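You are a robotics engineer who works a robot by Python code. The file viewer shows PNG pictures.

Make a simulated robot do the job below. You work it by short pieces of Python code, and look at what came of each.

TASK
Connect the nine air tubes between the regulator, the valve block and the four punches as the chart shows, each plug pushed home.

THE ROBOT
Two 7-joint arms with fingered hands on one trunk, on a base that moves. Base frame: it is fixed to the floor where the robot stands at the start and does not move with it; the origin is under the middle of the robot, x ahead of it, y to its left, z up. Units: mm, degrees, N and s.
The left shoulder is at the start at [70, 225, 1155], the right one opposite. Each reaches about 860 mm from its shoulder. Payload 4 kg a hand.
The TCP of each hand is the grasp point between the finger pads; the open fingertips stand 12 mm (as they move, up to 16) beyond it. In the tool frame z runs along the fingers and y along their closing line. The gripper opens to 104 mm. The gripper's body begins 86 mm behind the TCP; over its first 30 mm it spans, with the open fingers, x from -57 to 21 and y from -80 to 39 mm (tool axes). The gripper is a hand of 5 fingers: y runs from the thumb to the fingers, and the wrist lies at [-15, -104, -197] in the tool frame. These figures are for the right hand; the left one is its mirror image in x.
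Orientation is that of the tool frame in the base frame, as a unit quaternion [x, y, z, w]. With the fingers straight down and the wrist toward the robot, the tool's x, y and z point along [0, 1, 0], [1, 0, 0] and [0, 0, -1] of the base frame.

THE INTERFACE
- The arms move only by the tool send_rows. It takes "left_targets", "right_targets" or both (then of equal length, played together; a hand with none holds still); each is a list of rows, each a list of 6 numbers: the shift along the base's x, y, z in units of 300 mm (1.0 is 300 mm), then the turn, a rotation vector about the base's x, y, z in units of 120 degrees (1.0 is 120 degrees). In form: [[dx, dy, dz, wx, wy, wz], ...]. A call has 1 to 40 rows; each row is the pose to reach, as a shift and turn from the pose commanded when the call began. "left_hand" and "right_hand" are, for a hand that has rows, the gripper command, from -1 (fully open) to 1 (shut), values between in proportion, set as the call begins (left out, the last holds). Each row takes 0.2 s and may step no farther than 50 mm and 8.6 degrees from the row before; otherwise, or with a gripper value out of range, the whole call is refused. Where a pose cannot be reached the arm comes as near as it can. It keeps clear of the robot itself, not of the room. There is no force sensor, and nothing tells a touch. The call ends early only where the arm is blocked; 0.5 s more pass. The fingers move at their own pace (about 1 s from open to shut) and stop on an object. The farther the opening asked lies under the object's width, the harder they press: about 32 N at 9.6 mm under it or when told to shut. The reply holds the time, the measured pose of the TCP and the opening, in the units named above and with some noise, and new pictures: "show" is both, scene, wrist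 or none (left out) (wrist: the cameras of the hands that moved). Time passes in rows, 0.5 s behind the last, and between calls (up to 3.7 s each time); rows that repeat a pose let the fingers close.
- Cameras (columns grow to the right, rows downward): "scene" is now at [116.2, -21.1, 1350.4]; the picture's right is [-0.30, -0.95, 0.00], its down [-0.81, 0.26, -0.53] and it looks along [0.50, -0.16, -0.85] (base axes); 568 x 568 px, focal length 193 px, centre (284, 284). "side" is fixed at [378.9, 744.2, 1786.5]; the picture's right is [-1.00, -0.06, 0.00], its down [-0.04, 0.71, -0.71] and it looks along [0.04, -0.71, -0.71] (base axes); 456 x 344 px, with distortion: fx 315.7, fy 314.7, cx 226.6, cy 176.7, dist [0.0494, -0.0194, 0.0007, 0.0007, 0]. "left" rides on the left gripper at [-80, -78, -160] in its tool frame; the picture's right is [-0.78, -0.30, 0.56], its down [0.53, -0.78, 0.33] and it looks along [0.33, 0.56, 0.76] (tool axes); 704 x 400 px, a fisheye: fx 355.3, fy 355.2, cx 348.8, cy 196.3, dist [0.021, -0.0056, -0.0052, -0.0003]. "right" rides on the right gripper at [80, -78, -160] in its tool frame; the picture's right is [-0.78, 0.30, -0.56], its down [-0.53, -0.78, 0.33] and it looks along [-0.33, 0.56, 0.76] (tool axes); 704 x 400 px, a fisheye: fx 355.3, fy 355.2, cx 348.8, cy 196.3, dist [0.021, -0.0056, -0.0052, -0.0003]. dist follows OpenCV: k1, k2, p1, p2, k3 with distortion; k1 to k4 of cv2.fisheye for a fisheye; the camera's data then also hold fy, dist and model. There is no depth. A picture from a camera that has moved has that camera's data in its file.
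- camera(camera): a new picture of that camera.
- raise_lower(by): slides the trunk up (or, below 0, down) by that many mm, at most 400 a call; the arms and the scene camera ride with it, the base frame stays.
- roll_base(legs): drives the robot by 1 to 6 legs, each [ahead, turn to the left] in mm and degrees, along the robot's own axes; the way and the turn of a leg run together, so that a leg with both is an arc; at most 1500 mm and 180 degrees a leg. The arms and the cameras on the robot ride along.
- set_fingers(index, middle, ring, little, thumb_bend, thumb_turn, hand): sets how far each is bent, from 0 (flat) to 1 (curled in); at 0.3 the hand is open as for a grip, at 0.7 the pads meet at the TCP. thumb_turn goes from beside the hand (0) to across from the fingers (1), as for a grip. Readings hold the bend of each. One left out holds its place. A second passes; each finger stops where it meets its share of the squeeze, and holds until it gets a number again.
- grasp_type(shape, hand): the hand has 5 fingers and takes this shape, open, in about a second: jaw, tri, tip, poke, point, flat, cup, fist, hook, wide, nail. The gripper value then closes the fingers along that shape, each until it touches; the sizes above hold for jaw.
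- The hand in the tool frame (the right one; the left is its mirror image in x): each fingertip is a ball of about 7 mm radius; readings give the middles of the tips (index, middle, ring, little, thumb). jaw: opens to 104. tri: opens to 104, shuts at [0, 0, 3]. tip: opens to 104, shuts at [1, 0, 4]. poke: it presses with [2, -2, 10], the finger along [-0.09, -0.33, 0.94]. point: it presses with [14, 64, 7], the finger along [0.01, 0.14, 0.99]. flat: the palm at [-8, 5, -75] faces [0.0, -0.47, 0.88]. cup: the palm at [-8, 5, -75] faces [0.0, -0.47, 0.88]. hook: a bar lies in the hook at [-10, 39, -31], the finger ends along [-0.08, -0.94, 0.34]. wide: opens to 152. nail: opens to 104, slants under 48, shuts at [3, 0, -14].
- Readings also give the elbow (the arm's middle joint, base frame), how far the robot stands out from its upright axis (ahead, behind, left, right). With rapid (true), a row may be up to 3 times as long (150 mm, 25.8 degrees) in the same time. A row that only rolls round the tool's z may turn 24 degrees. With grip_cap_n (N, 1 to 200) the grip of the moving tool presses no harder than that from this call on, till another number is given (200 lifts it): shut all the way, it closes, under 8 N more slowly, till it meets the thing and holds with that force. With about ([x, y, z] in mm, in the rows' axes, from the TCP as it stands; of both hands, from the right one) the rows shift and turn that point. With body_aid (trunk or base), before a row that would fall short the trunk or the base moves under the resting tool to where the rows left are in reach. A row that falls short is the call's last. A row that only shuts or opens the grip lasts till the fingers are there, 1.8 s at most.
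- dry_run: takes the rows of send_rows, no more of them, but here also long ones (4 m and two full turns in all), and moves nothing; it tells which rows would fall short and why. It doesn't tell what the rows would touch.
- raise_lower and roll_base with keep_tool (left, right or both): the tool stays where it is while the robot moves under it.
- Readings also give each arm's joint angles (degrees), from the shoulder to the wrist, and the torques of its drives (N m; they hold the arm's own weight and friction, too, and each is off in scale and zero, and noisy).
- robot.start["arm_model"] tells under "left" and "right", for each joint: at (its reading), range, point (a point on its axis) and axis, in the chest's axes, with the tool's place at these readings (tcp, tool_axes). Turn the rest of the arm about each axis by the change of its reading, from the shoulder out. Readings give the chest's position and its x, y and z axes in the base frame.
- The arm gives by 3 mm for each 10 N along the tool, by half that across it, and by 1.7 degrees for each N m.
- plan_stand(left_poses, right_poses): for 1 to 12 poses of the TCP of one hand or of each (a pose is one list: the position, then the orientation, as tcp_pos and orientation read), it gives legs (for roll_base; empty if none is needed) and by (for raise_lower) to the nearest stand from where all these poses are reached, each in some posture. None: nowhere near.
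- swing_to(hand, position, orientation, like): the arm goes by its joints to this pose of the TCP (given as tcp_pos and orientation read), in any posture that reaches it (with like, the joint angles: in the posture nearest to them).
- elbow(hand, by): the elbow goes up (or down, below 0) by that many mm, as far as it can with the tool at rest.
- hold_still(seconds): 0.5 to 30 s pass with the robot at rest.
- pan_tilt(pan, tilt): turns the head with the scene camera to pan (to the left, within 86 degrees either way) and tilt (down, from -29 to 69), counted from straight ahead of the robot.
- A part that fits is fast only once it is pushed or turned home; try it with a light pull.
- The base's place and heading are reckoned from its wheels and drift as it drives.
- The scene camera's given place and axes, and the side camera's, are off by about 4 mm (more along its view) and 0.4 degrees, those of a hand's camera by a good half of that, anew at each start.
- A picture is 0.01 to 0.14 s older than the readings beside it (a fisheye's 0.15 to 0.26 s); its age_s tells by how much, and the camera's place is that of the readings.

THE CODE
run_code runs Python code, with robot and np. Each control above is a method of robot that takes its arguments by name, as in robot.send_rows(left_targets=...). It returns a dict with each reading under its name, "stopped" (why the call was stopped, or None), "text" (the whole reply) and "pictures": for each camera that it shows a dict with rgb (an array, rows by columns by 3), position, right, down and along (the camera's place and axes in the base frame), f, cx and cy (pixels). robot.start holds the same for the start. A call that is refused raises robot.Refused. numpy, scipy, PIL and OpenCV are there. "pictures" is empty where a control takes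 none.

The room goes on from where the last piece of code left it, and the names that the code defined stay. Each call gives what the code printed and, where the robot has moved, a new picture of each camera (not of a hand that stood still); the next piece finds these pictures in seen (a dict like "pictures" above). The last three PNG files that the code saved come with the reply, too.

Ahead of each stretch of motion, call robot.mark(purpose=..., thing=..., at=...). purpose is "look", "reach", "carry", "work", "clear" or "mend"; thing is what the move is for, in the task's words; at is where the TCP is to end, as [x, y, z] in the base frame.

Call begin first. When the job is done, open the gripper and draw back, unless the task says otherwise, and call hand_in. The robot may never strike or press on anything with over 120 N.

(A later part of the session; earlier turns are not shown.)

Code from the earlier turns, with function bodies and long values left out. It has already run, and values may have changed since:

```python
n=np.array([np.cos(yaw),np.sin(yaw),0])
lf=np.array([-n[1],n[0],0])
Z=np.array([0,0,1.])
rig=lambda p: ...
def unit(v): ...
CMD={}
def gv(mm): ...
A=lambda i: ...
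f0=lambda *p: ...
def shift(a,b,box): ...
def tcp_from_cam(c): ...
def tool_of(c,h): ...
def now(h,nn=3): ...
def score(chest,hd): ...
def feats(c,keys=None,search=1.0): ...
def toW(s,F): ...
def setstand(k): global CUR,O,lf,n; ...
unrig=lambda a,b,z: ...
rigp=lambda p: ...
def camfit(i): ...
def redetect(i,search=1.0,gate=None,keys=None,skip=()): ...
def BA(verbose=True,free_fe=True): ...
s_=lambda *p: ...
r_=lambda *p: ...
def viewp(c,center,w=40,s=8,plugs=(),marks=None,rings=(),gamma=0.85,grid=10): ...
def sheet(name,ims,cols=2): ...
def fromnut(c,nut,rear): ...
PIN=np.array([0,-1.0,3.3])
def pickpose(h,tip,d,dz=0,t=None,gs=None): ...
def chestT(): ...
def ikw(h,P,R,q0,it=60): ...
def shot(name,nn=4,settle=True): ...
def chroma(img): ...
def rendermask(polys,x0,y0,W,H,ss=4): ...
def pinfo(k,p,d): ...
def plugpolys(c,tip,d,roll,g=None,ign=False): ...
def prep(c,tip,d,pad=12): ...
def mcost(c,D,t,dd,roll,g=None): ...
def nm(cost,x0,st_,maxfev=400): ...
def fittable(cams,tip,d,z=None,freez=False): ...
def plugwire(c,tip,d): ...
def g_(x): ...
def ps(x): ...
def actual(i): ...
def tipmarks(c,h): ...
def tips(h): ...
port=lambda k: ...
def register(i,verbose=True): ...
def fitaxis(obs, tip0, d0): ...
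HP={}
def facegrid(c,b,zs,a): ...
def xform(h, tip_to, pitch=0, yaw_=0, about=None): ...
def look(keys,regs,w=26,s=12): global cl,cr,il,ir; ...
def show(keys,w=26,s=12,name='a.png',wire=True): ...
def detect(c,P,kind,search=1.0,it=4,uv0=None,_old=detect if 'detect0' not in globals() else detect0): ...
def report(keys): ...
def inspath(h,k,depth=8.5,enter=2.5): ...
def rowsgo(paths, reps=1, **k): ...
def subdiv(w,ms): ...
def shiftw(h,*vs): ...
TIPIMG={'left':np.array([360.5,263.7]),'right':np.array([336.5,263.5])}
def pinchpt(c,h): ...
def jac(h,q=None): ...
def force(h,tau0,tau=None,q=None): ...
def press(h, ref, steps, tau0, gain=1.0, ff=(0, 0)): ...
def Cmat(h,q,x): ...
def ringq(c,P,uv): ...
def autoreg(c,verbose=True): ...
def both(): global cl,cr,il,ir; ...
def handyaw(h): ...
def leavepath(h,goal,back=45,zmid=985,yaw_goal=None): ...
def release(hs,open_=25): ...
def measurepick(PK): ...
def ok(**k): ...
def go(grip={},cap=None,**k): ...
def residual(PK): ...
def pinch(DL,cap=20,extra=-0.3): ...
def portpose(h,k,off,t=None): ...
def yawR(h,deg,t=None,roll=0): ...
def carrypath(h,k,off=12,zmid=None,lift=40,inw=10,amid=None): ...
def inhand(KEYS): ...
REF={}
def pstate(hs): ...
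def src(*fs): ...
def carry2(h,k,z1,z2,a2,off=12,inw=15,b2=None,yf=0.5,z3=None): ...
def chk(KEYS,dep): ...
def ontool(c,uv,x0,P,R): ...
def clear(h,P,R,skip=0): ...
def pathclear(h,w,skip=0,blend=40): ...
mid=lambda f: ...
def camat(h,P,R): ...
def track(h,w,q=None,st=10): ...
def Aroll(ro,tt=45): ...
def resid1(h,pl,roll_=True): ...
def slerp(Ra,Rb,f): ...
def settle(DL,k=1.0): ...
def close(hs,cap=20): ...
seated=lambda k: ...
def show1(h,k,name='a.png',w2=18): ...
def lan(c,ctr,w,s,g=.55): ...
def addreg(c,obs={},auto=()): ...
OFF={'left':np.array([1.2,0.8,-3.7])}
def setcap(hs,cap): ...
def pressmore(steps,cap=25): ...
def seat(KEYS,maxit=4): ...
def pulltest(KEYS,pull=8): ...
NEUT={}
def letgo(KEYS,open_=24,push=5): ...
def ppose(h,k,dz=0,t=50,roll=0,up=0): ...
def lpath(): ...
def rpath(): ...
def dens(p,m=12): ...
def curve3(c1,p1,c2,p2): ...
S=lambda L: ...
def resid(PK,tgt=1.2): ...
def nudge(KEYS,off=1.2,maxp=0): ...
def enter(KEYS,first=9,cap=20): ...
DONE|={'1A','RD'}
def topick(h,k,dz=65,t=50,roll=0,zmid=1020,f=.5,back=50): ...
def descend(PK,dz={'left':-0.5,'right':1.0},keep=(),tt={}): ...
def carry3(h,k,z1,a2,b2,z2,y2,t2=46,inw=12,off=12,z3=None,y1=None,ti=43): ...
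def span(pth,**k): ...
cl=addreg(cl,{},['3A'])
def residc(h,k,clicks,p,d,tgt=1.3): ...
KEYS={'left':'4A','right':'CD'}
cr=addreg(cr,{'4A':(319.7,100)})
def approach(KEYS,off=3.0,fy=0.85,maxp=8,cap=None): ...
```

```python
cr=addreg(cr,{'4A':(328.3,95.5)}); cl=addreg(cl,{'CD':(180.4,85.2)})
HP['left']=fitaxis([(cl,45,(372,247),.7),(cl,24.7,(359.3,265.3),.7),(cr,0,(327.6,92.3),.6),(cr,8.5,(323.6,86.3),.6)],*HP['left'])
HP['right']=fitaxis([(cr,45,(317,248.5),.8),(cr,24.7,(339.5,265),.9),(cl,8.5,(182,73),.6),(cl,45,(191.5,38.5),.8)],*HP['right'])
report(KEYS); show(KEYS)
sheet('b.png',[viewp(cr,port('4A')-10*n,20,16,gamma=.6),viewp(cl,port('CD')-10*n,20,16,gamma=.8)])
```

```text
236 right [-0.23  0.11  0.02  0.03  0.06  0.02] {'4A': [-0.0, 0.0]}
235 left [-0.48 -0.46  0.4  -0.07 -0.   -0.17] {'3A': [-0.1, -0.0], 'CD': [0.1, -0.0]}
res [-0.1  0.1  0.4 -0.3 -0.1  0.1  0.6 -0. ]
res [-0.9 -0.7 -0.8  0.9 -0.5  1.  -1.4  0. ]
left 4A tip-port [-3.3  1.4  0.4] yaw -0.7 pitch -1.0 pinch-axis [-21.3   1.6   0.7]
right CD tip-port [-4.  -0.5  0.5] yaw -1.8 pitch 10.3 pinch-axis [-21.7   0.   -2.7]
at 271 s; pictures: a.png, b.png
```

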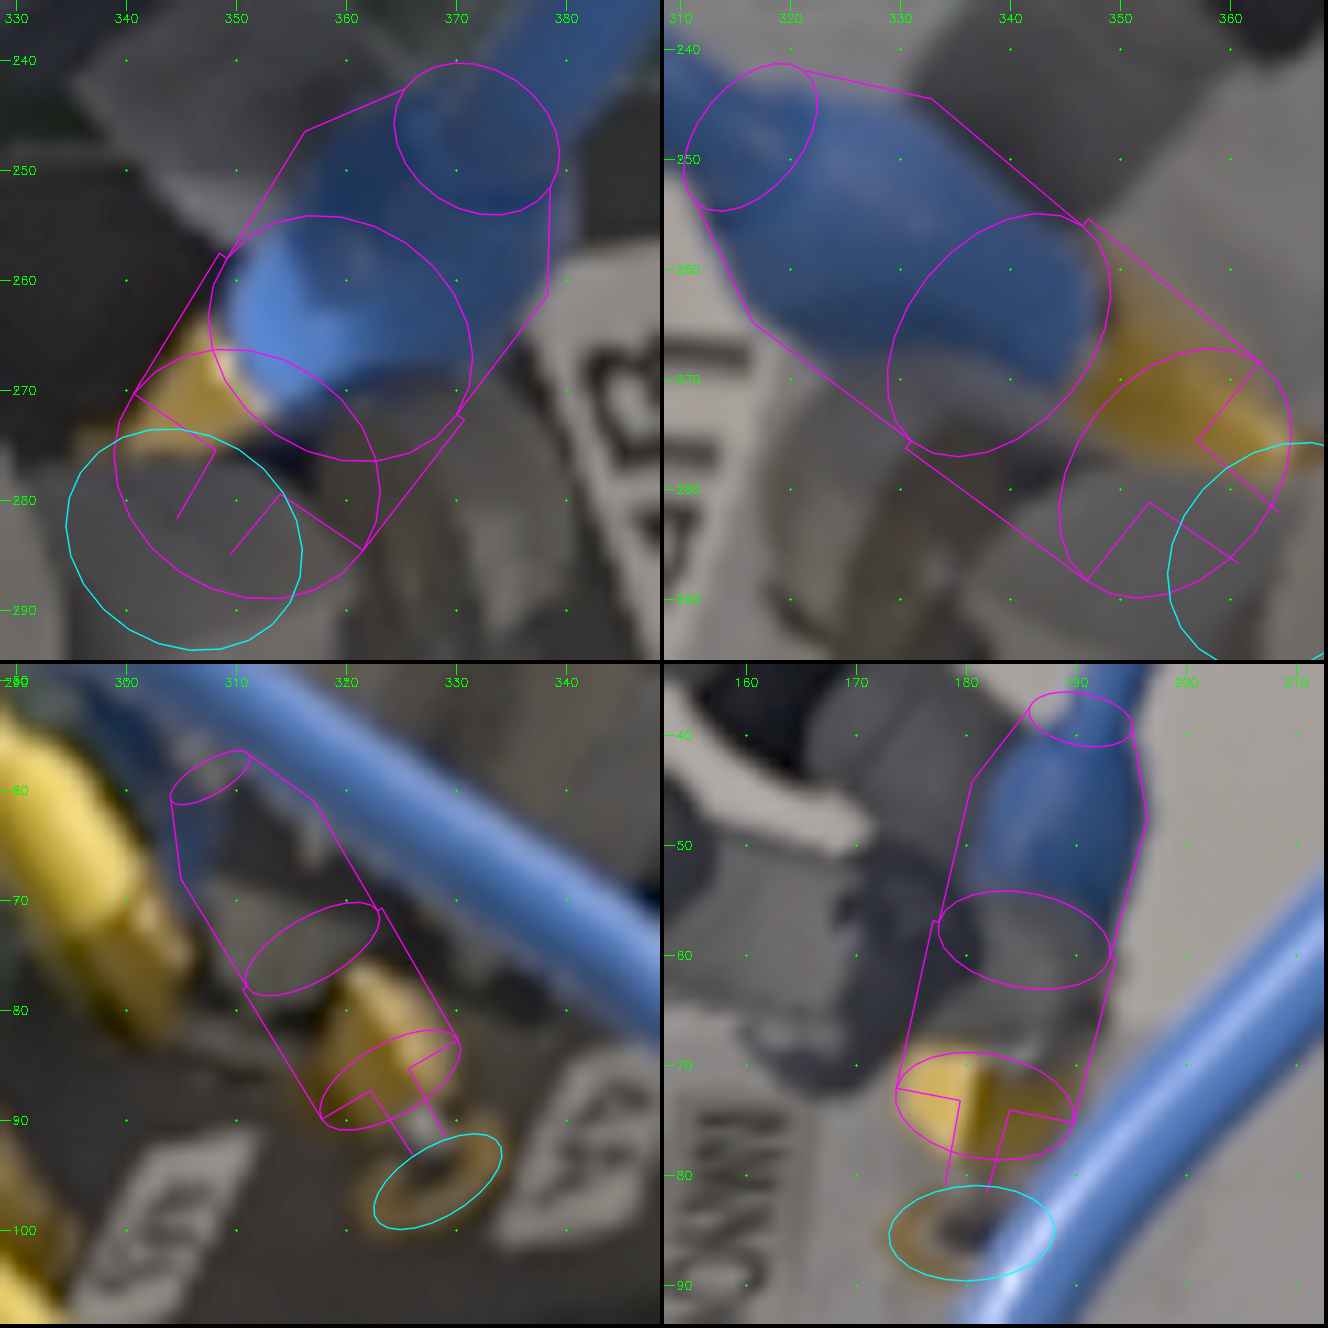

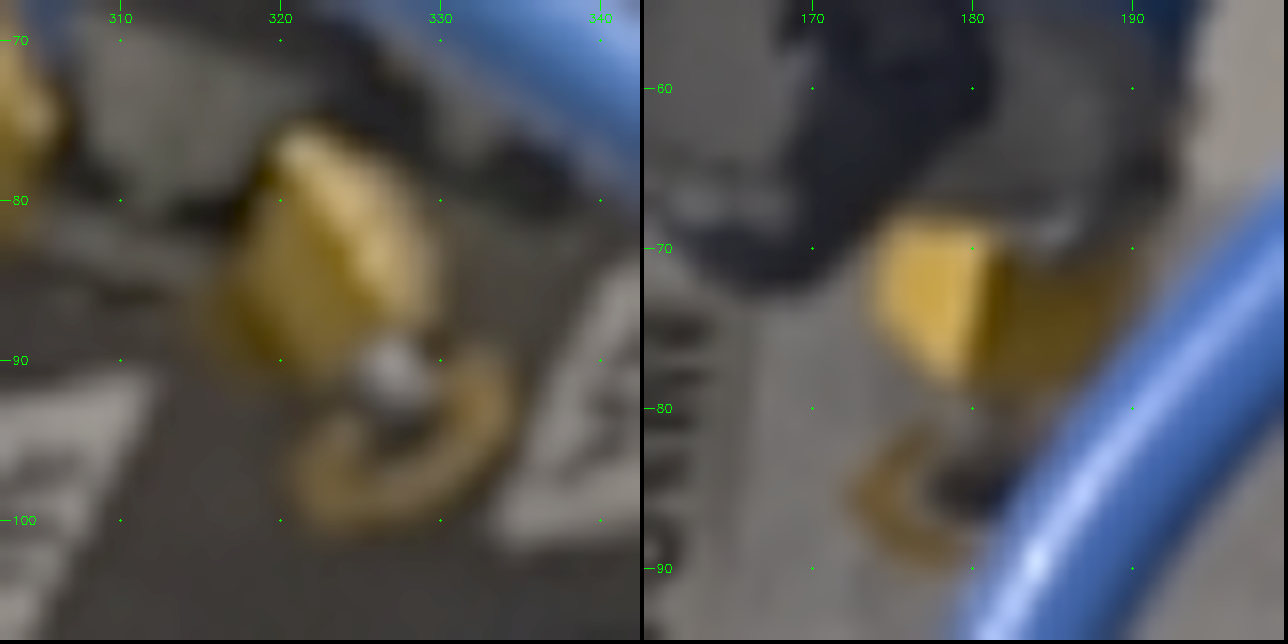

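```python
t,d=HP['left']; HP['left']=(t,unit(d+0.05*Z))
enter(KEYS); chk(KEYS,3.3)
```

```text
left s 25.6 OFF [0.4 1.1 1.3]
right s 27.2 OFF [ 1.6 -2.5 -1.8]
left tcp [ 460.3 -206.8  958.4] gap 8.7 q [  94.   13. -121.   79.   54.  -18.    6.] el [ 296.  171. 1270.] err(rig) [-7.5 -1.6  2.5] rot [-0.5  0.5  0. ]
right tcp [ 432.1 -408.3 1054. ] gap 11.5 q [ 76.  47. -70.  71. 108. -61. -86.] el [  23. -514. 1209.] err(rig) [-6.5  1.9  2.2] rot [-0.1  0.4  0.5]
t 272.8 base [-155.5, 2.7, -14.4] chest [-159.8, 3.1, 1257.3]
  left cmd [9.4 2.9 1.3] meas [1.8 1.3 3.7] F [ 8.  -0.7 -1.8] gap 8.7 [ -1.3  11.    4.4  -0.6 -11.3   2.1]
  right cmd [10.6 -3.4 -1.8] meas [ 4.  -1.6  0.4] F [ 9.8 -2.9  1.5] gap 11.5 [ 1.2 11.3  2.7  1.5 -9.7  2. ]
237 left [-0.46 -0.18  0.12 -0.03  0.06 -0.02] {'3A': [-0.0, -0.0]}
238 right no ports
at 273 s; pictures: scene, right, left, side, a.png
```

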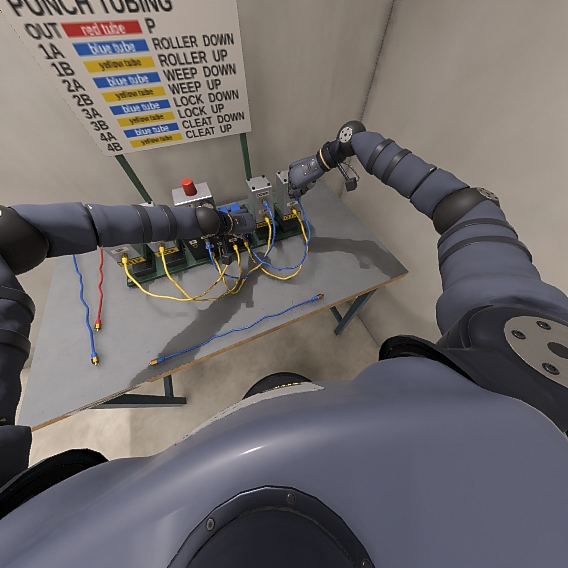

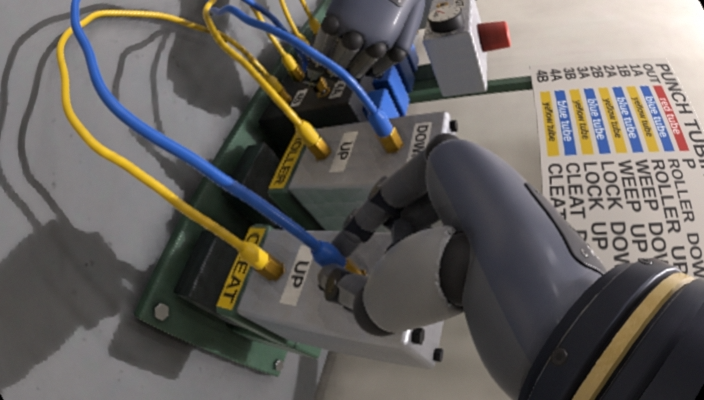

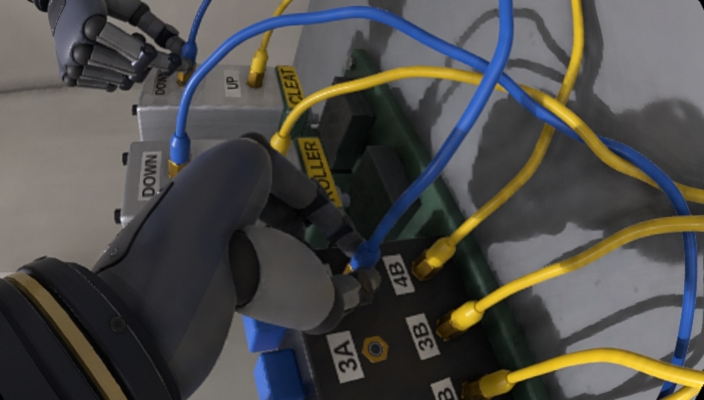

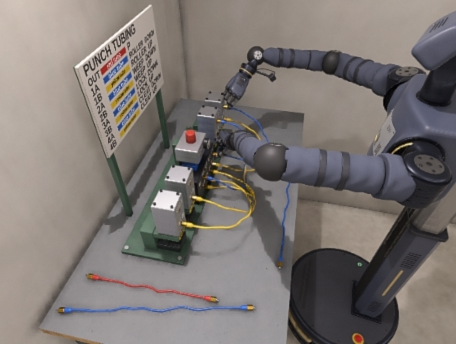

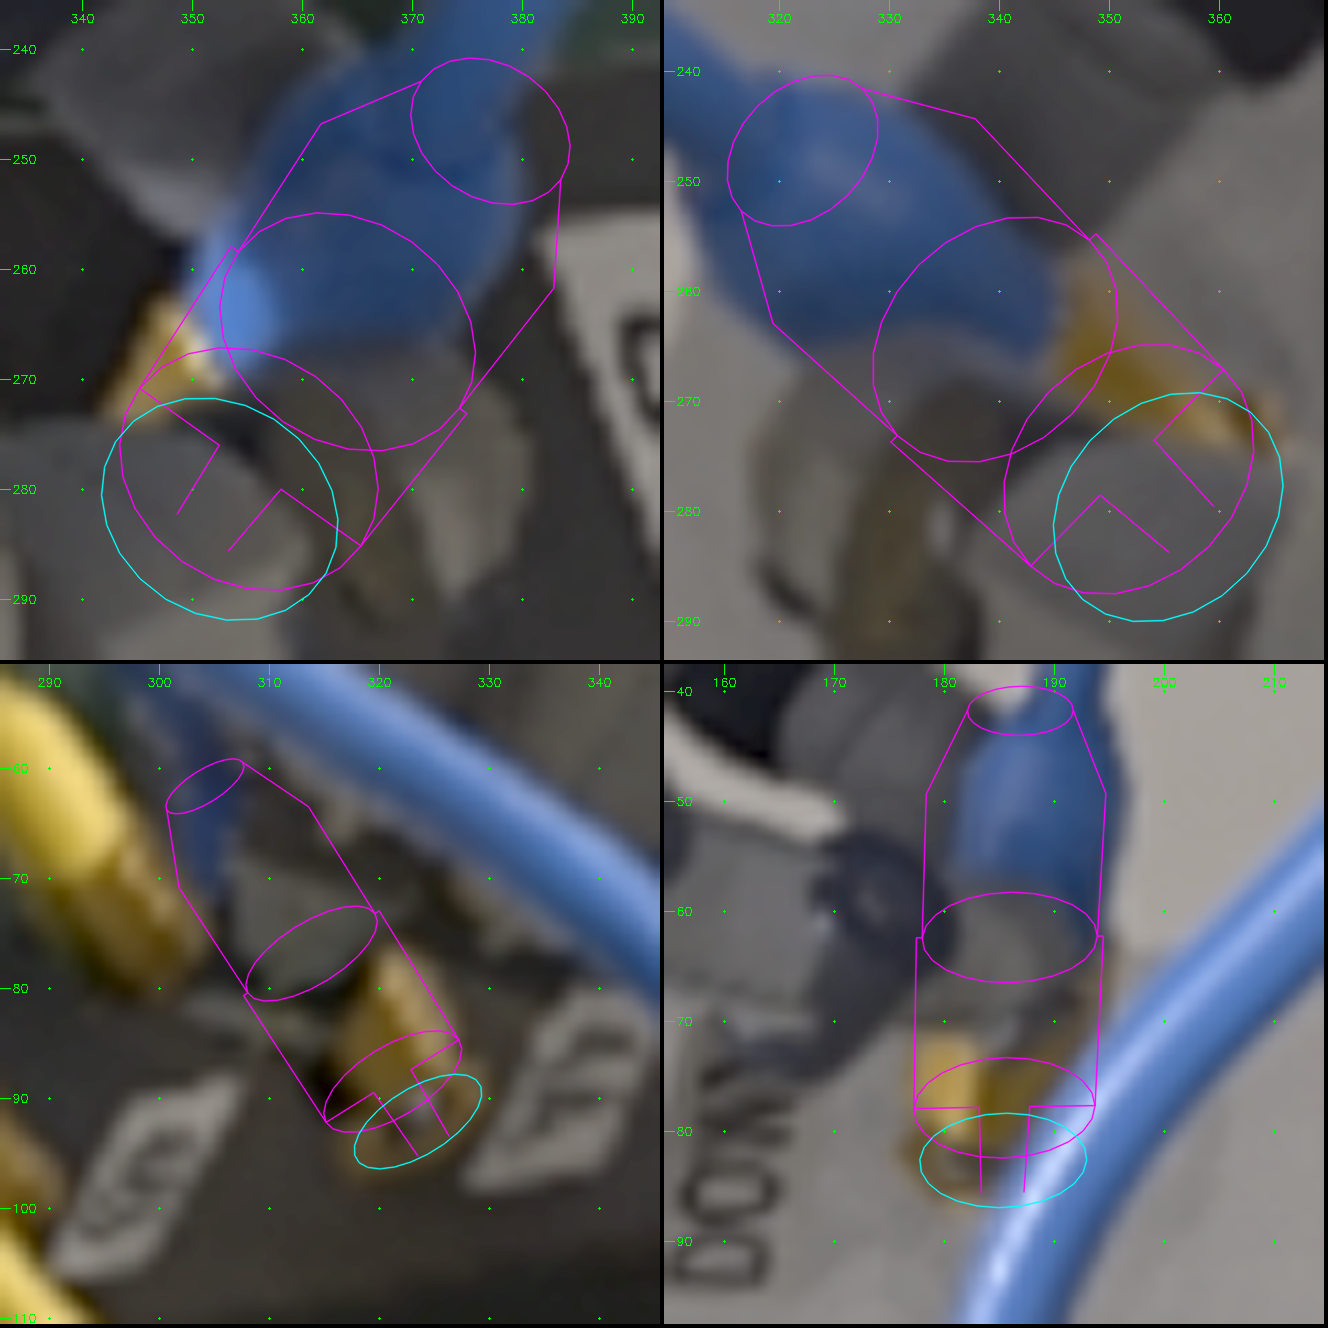

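```python
seat(KEYS); chk(KEYS,8.5)
```

```text
left cmd [16.4  3.8 -1. ] meas [6.  0.  2.5] F [13.4  0.2 -0.9] gap 8.2 [ -2.1  11.1   3.8  -1.9 -11.3   2.2]
  right cmd [17.6 -3.3 -2.1] meas [8.7 0.5 1.1] F [12.  -2.5  0.9] gap 10.5 [ 1.   9.7  3.6  1.5 -9.7  2. ]
  left cmd [22.8  5.3 -2.5] meas [ 9.8 -0.2  2.6] F [11.3  3.1  2.2] gap 8.6 [ -1.9  11.2   4.9  -0.9 -12.1   2.5]
  right cmd [24.6 -4.5 -2.7] meas [10.3 -0.3  3.8] F [21.8 -2.6 -2.1] gap 10.6 [  3.3  10.4   3.4   3.  -10.8   2. ]
  left cmd [29.8  7.1 -4. ] meas [11.9  0.3  2.4] F [27.  -0.3 -4.9] gap 9.9 [ -2.7  10.1   4.   -2.9 -11.4   2.9]
  right cmd [28.4 -4.7 -5.2] meas [10.4 -0.1  4. ] F [26.9 -2.9 -1.8] gap 11.0 [  2.7   8.8   2.7   3.2 -10.8   2.3]
239 left [-1.76  0.33 -0.05  0.04  0.13 -0.05] {'3A': [-0.1, 0.0]}
240 right no ports
at 277 s; pictures: scene, right, left, side, a.png
```

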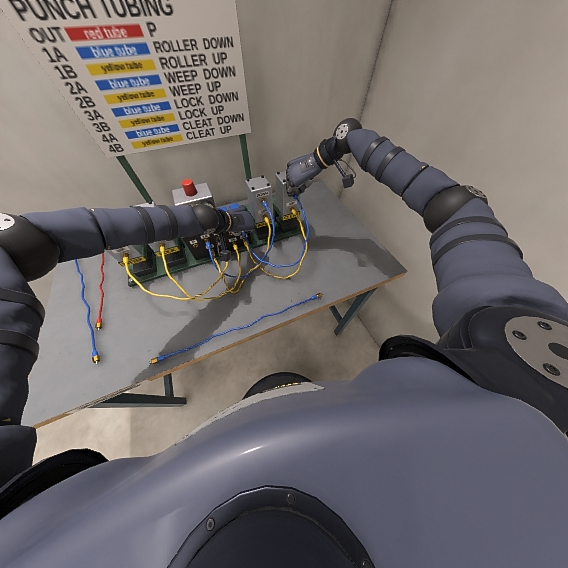

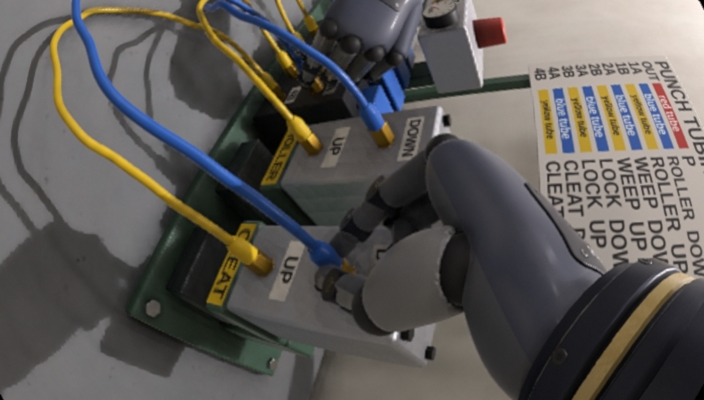

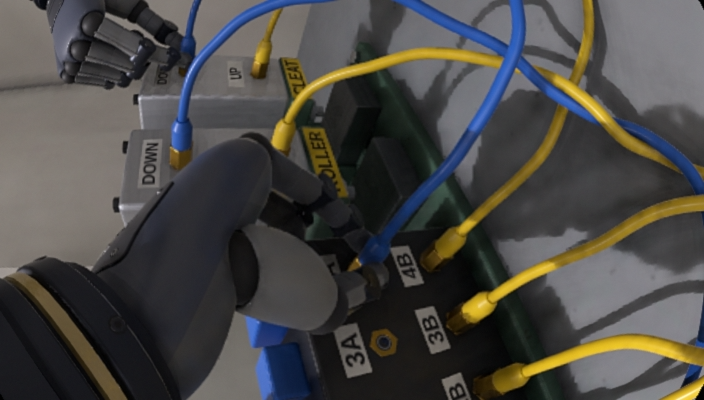

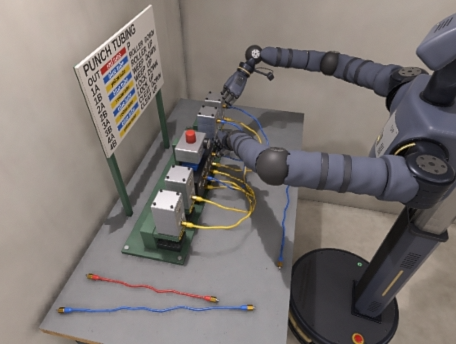

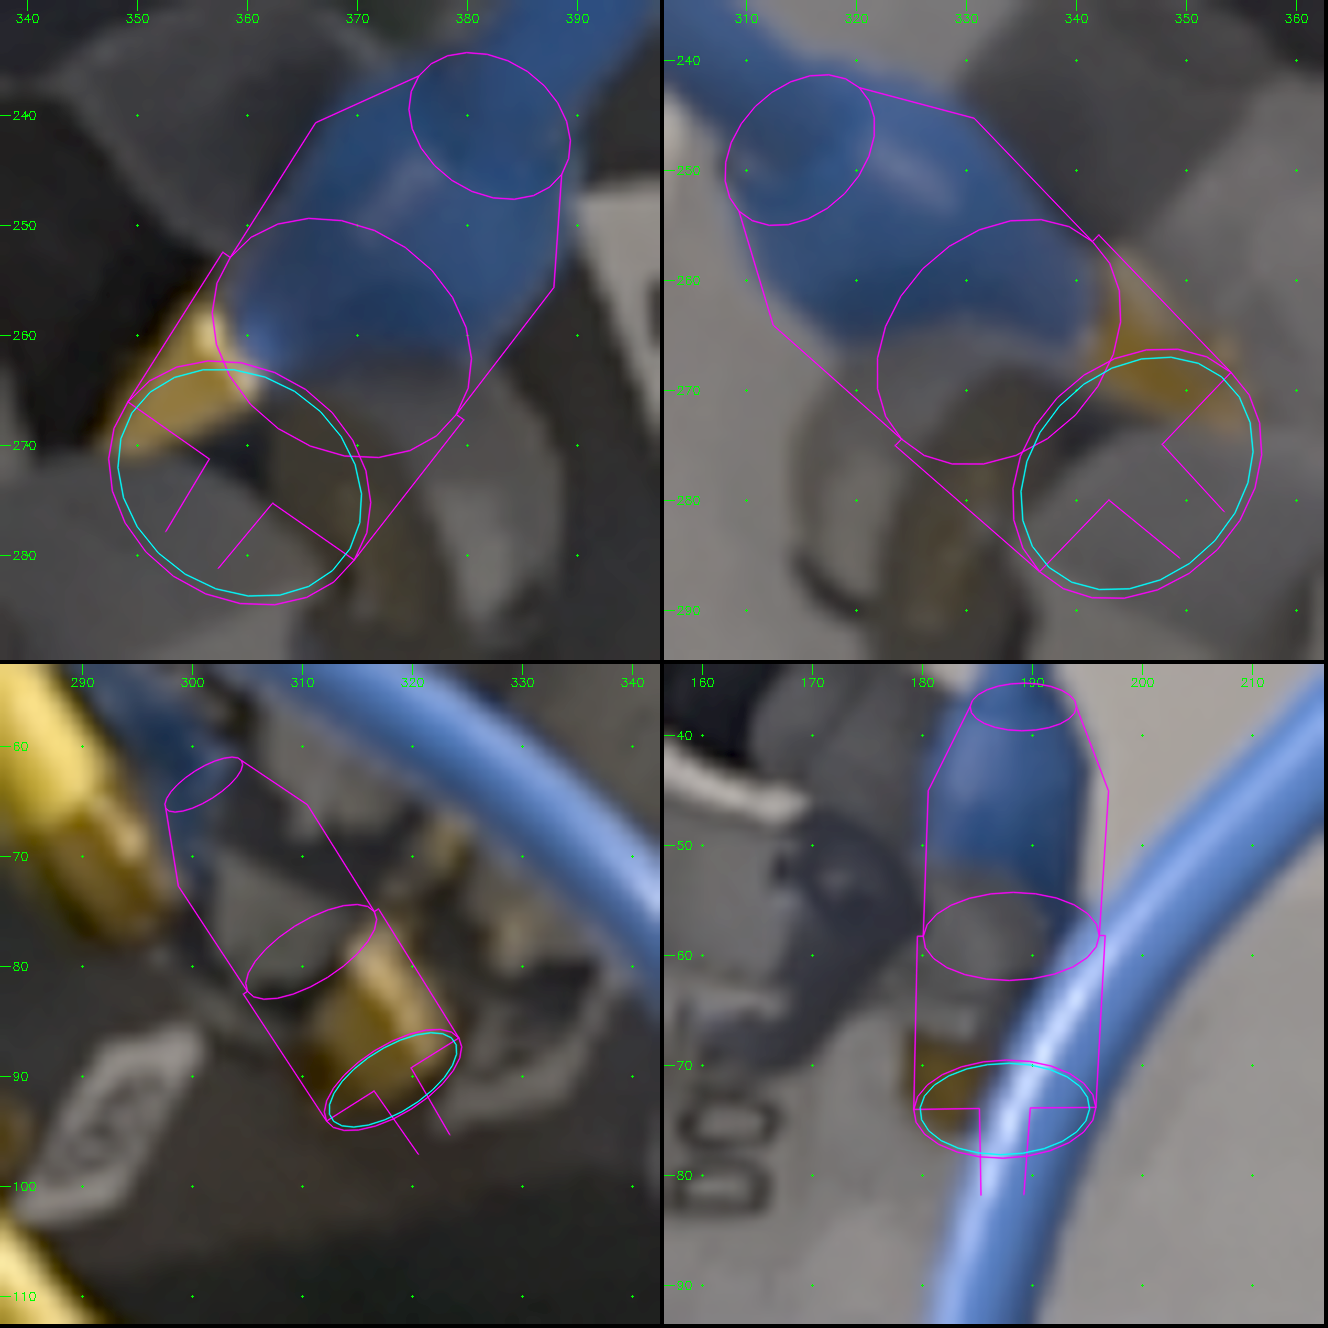

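```python
DONE|={'4A','CD'}
print(pulltest(KEYS,7.5)); chk(KEYS,8.5)
```

```text
left tcp [ 465.4 -207.4  955. ] gap 8.2 q [  89.   15. -114.   79.   55.  -22.   -2.] el [ 298.  186. 1246.] err(rig) [ 1.8  1.  -0.9] rot [-0.4  0.   0.3]
right tcp [ 431.4 -405.9 1056.2] gap 10.1 q [ 75.  48. -68.  73. 107. -61. -86.] el [  19. -515. 1203.] err(rig) [0.1 2.9 4.4] rot [ 0.3 -0.2  0.3]
t 278.6 base [-155.1, 2.7, -14.4] chest [-154.5, 1.1, 1258.8]
  left cmd [5.1 0.5 1.3] meas [7.  1.5 0.3] F [-6.1  0.3  0.9] gap 8.2 [ -1.8  10.3   4.1   0.4 -11.1   1.9]
  right cmd [ 2.9 -2.2 -1.8] meas [3.  0.7 2.6] F [-1.7 -0.6 -5.8] gap 10.1 [ 2.5  5.4  2.  -0.8 -4.5  0.1]
False
241 left [-0.27  0.11 -0.03  0.02  0.03 -0.02] {'3A': [-0.0, 0.0]}
242 right no ports
at 279 s; pictures: scene, right, left, side, a.png
```

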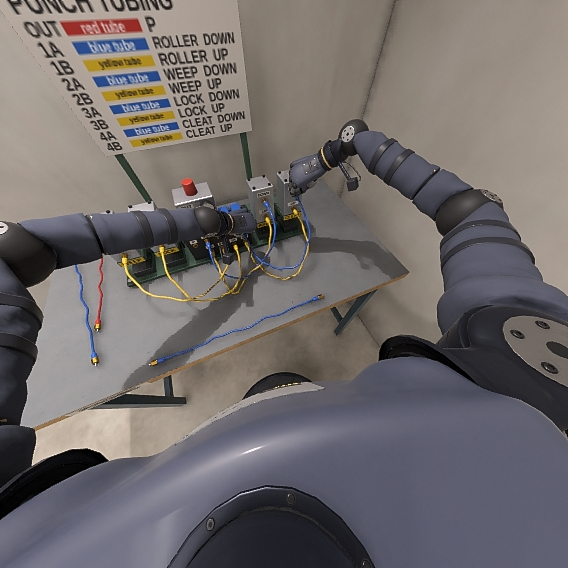

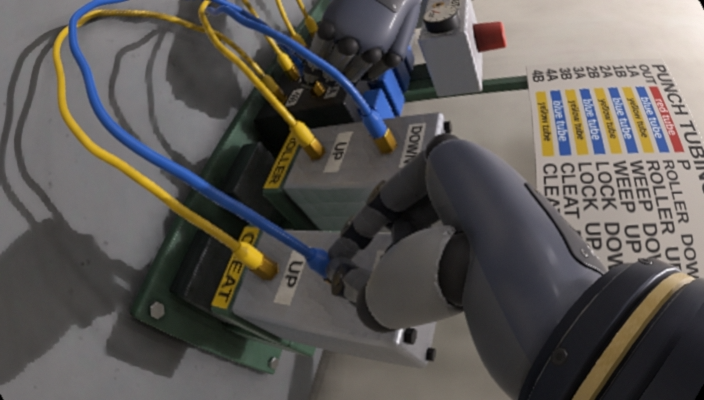

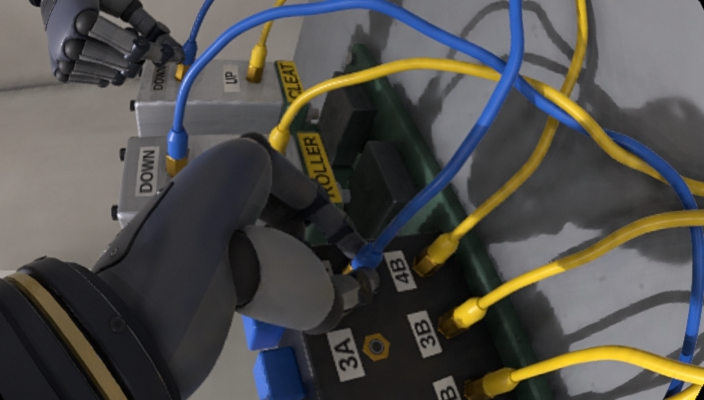

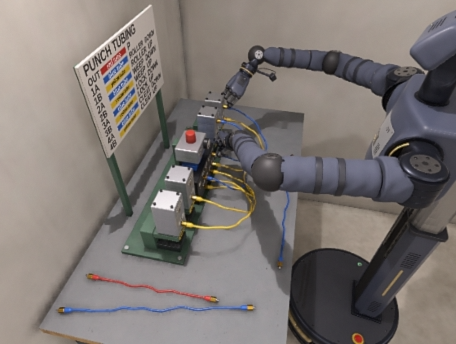

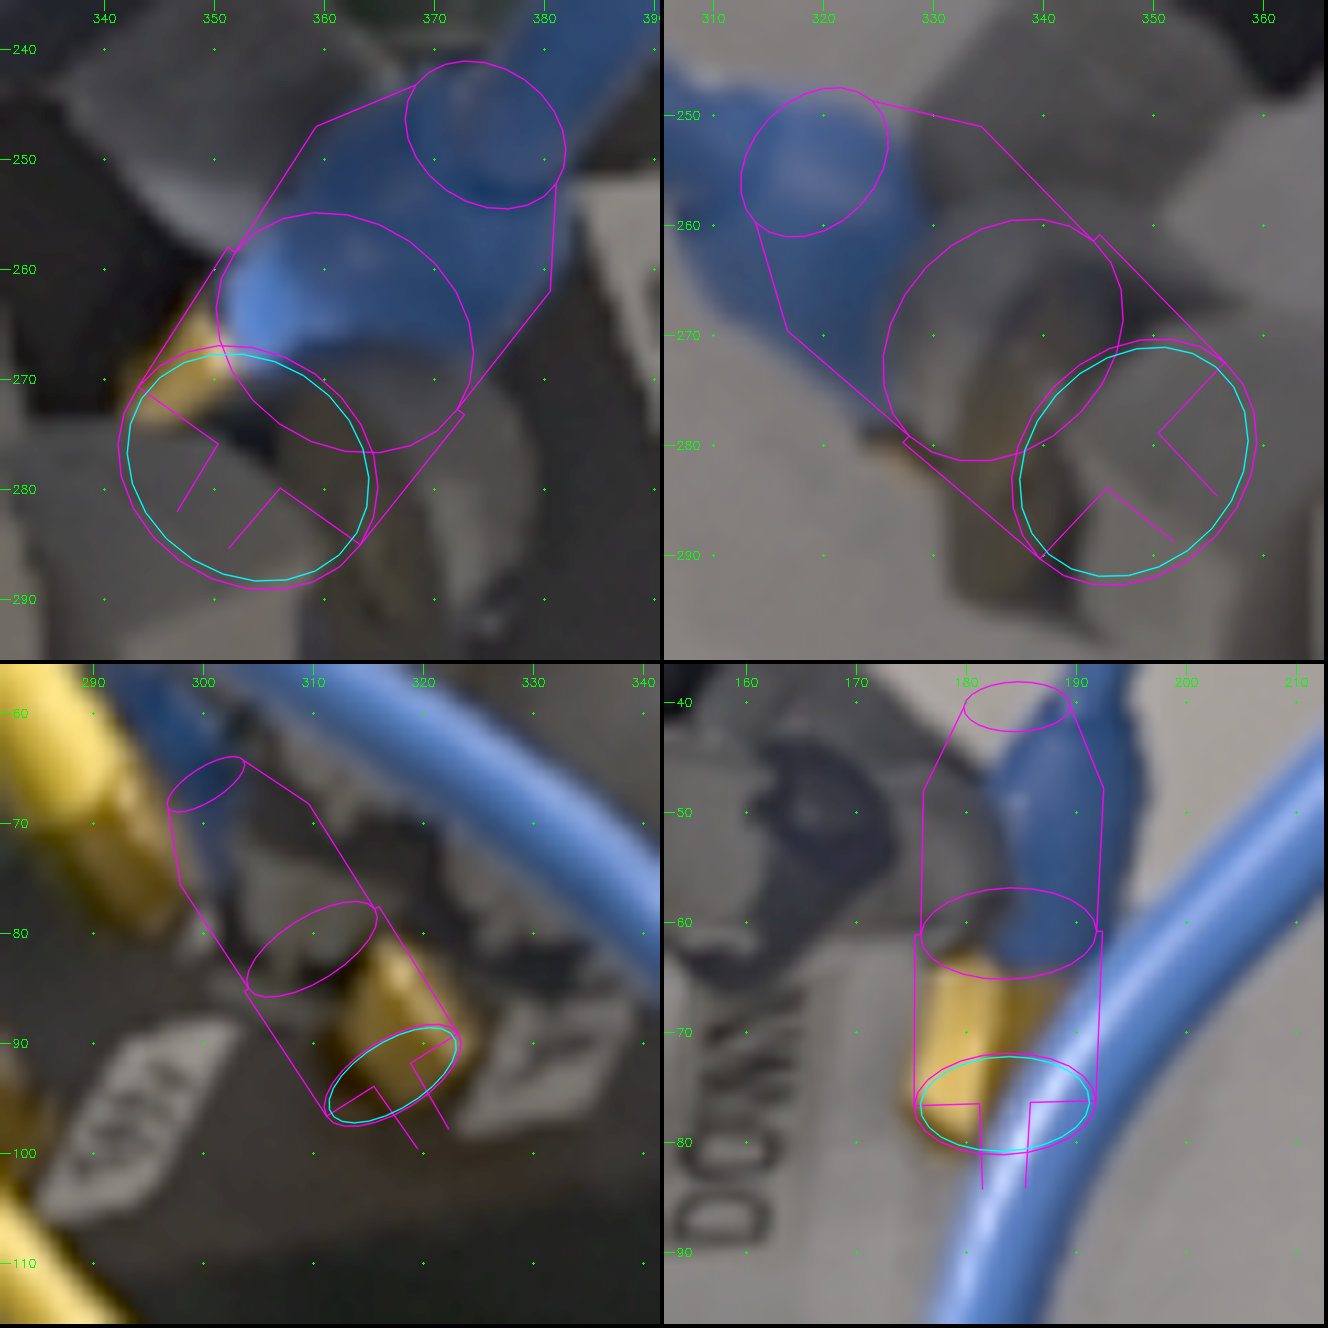

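```python
robot.mark(purpose='mend',thing='blue plug in CLEAT DOWN',at=(REF['right']+7*n).round().tolist())
h='left'; RL=CMD['left'][1]; Pr,Rr=CMD['right']
pr=REF['right']+OFF['right'][1]*lf+(OFF['right'][2]-0.5)*Z+(OFF['right'][0]+7)*n
rowsgo({'left':[(NEUT[h],RL),(NEUT[h]+5*n+1*lf,RL),(NEUT[h]+1*n,RL)],'right':[(Pr,Rr),(Pr,Rr),(pr,Rr)]},right_hand=gv(24))
rowsgo({'left':[(NEUT[h],RL)]},left_hand=gv(24))
pstate(KEYS); chk(KEYS,8.5)
```

```text
left tcp [ 467.5 -210.5  956.5] gap 8.3 q [  90.   14. -114.   78.   58.  -21.   -4.] el [ 296.  183. 1247.] err(rig) [-3.1 -2.4  0.6] rot [-0.4  0.4  0.1]
right tcp [ 435.3 -409.4 1055. ] gap 22.2 q [ 75.  47. -68.  71. 107. -61. -86.] el [  26. -510. 1200.] err(rig) [-1.2  0.4  3.7] rot [0.1 0.1 0.2]
t 280.5 base [-155.3, 2.7, -14.4] chest [-157.3, 1.6, 1258.7]
left tcp [ 470.3 -210.6  954.4] gap 18.8 q [  90.   14. -114.   77.   58.  -21.   -4.] el [ 298.  182. 1246.] err(rig) [ 0.7 -2.  -1.5] rot [-0.3  0.4  0.2]
t 281.3 base [-155.3, 2.7, -14.4] chest [-155.6, 0.8, 1259.0]
  left cmd [11.6  1.1  1.3] meas [12.3 -0.9 -0.3] F [ 0.7 -0.1 -0.3] gap 18.8 [  0.2  15.4   4.2  -1.3 -17.4   2.7]
  right cmd [ 8.6 -2.5 -2.3] meas [ 8.4 -2.4 -0.5] F [-0.3  0.2 -0.1] gap 22.2 [  0.5  19.    4.   -0.2 -19.7   3.4]
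243 left [-0.89 -0.5   0.27 -0.08  0.1  -0.03] {'3A': [-0.0, -0.0]}
244 right no ports
at 281 s; pictures: scene, right, left, side, a.png
```

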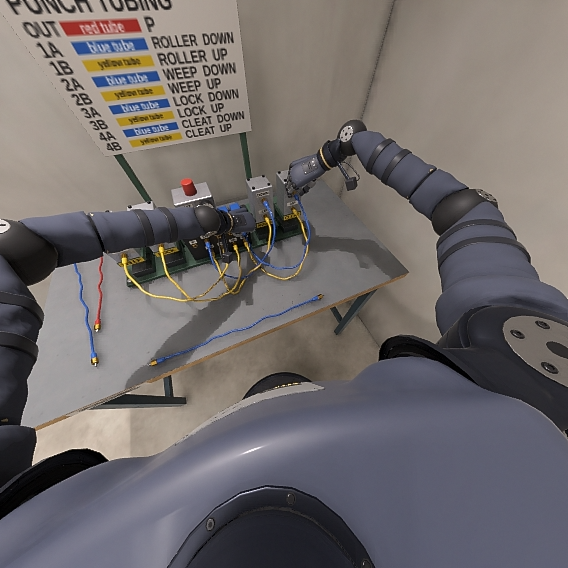

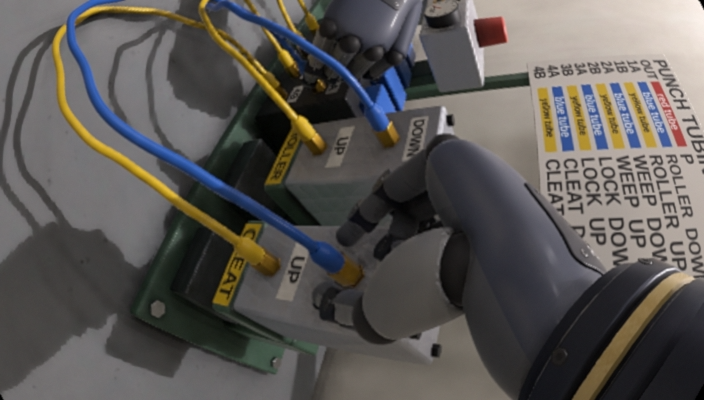

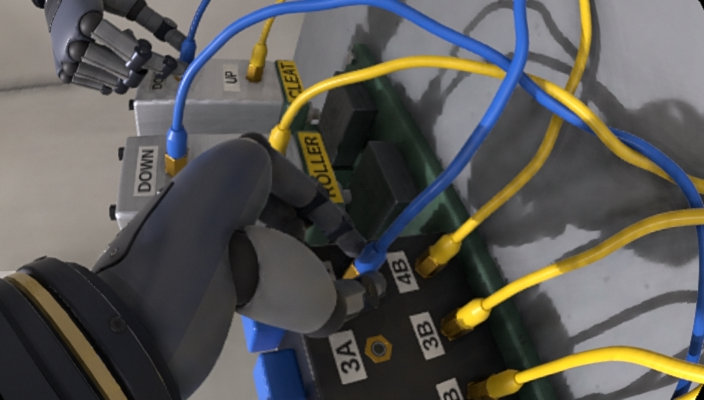

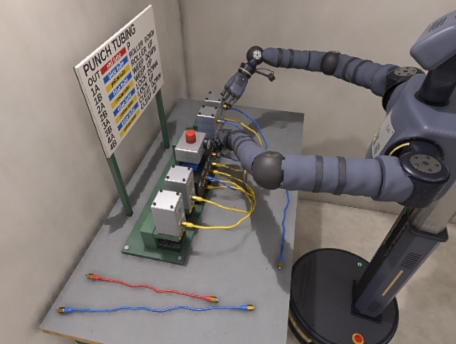

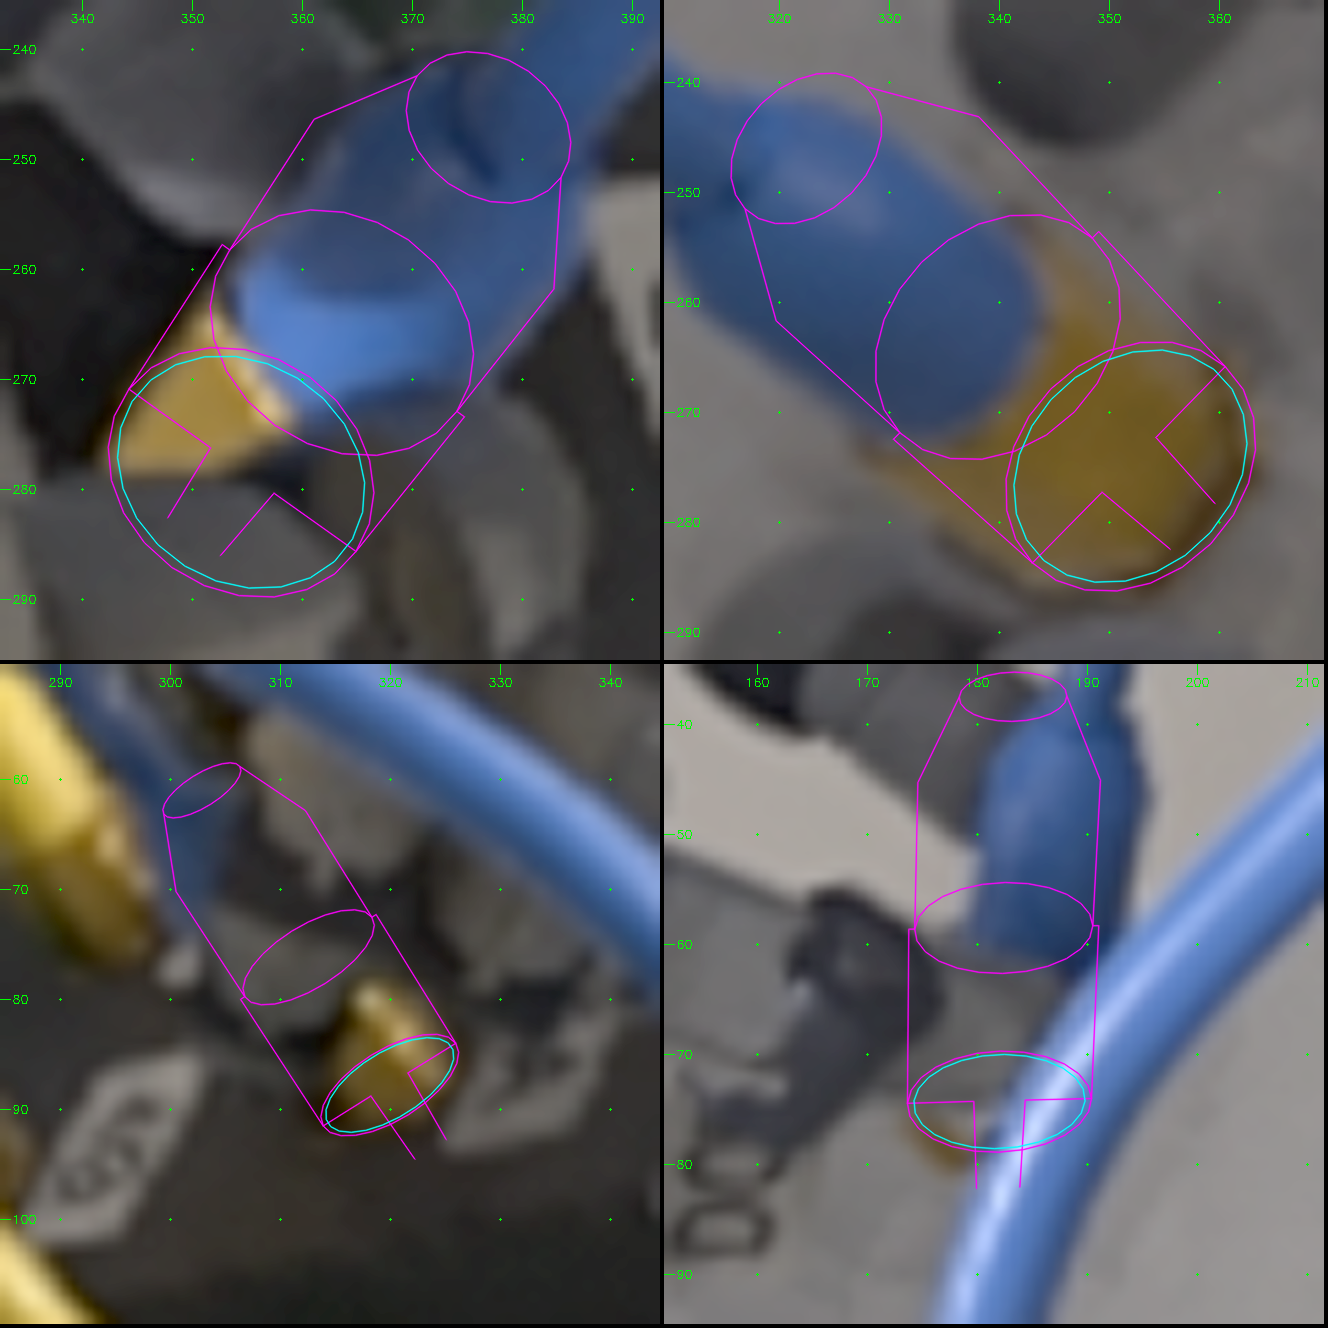

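```python
HP['right']=fitaxis([(cr,45,(314.5,247),.8),(cr,24.7,(334,262.5),.6),(cr,8.5,(349,274.5),.8),(cl,45,(188.7,38),.8),(cl,36,(187.3,46.5),1.5)],*HP['right'])
K1={'right':'CD'}; report(K1); show(K1)
t,d=HP['right']; g=pinchpt(cr,'right'); print('pinch rel plug', (g-t)@d, rig(g-(t+((g-t)@d)*d)))
print(rig(g-port('CD')))
```

```text
res [ 0.1 -0.4  0.8  0.7 -0.6 -0.5  0.6 -0.6  0.4  0.3]
right CD tip-port [ 8.6  0.5 -1.8] yaw 1.3 pitch 4.0 pinch-axis [-9.3  0.1 -3.1]
pinch rel plug -27.342156668252528 [-0.22 -1.48  3.56]
[-18.87  -1.64  -0.16]
at 281 s; pictures: a.png
```

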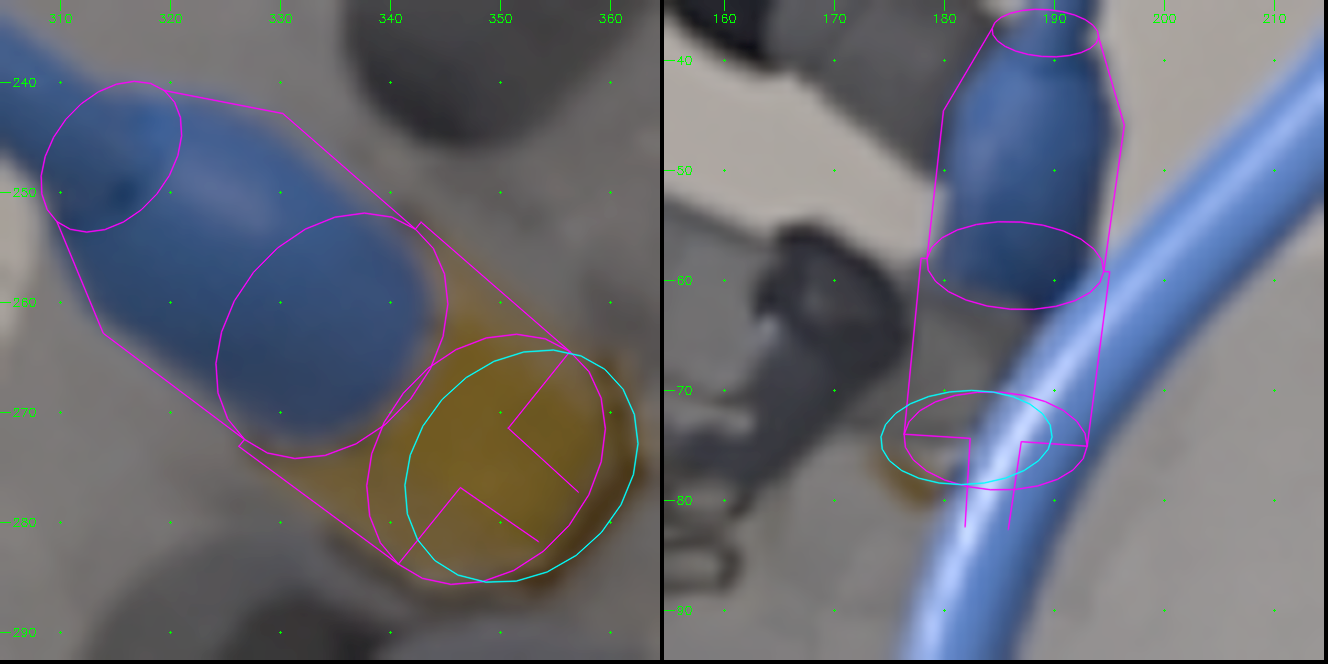

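```python
P,R=CMD['right']; off=g-(P+R@PIN); R2=yawR('right',0,40)
tg=t-29.5*d+0.3*Z
P2=tg-off-R2@PIN
print(rig(P2-P),ok(right=[(P2,R2)]))
go(right=[(P2,R2)],nrows=3)
both(); cl=addreg(cl,{}); show(K1)
g=pinchpt(cr,'right'); print('pinch rel plug', (g-t)@d, rig(g-(t+((g-t)@d)*d)))
sheet('b.png',[viewp(cr,TIPIMG['right'],30,11,marks=[TIPIMG['right']],gamma=.65),viewp(cl,port('CD')-15*n,30,11,gamma=.75)])
```

```text
[-2.53  1.32 -3.77] (True, 'every row is in reach')
right tcp [ 432.8 -407.2 1049. ] gap 22.2 q [ 70.  52. -66.  79. 108. -52. -95.] el [  -6. -526. 1193.] err(rig) [-1.5  0.8  1.5] rot [0.1 0.5 0. ]
t 283.0 base [-155.3, 2.7, -14.4] chest [-156.0, 1.9, 1260.5]
245 left [-0.37 -0.13  0.09 -0.02  0.05 -0.02] {'3A': [-0.0, -0.0]}
246 right no ports
245 left [-0.37 -0.13  0.09 -0.02  0.05 -0.02] {'3A': [-0.0, -0.0]}
pinch rel plug -31.073866770946637 [ 0.05 -0.82 -0.37]
at 283 s; pictures: scene, right, left, side, a.png, b.png
```

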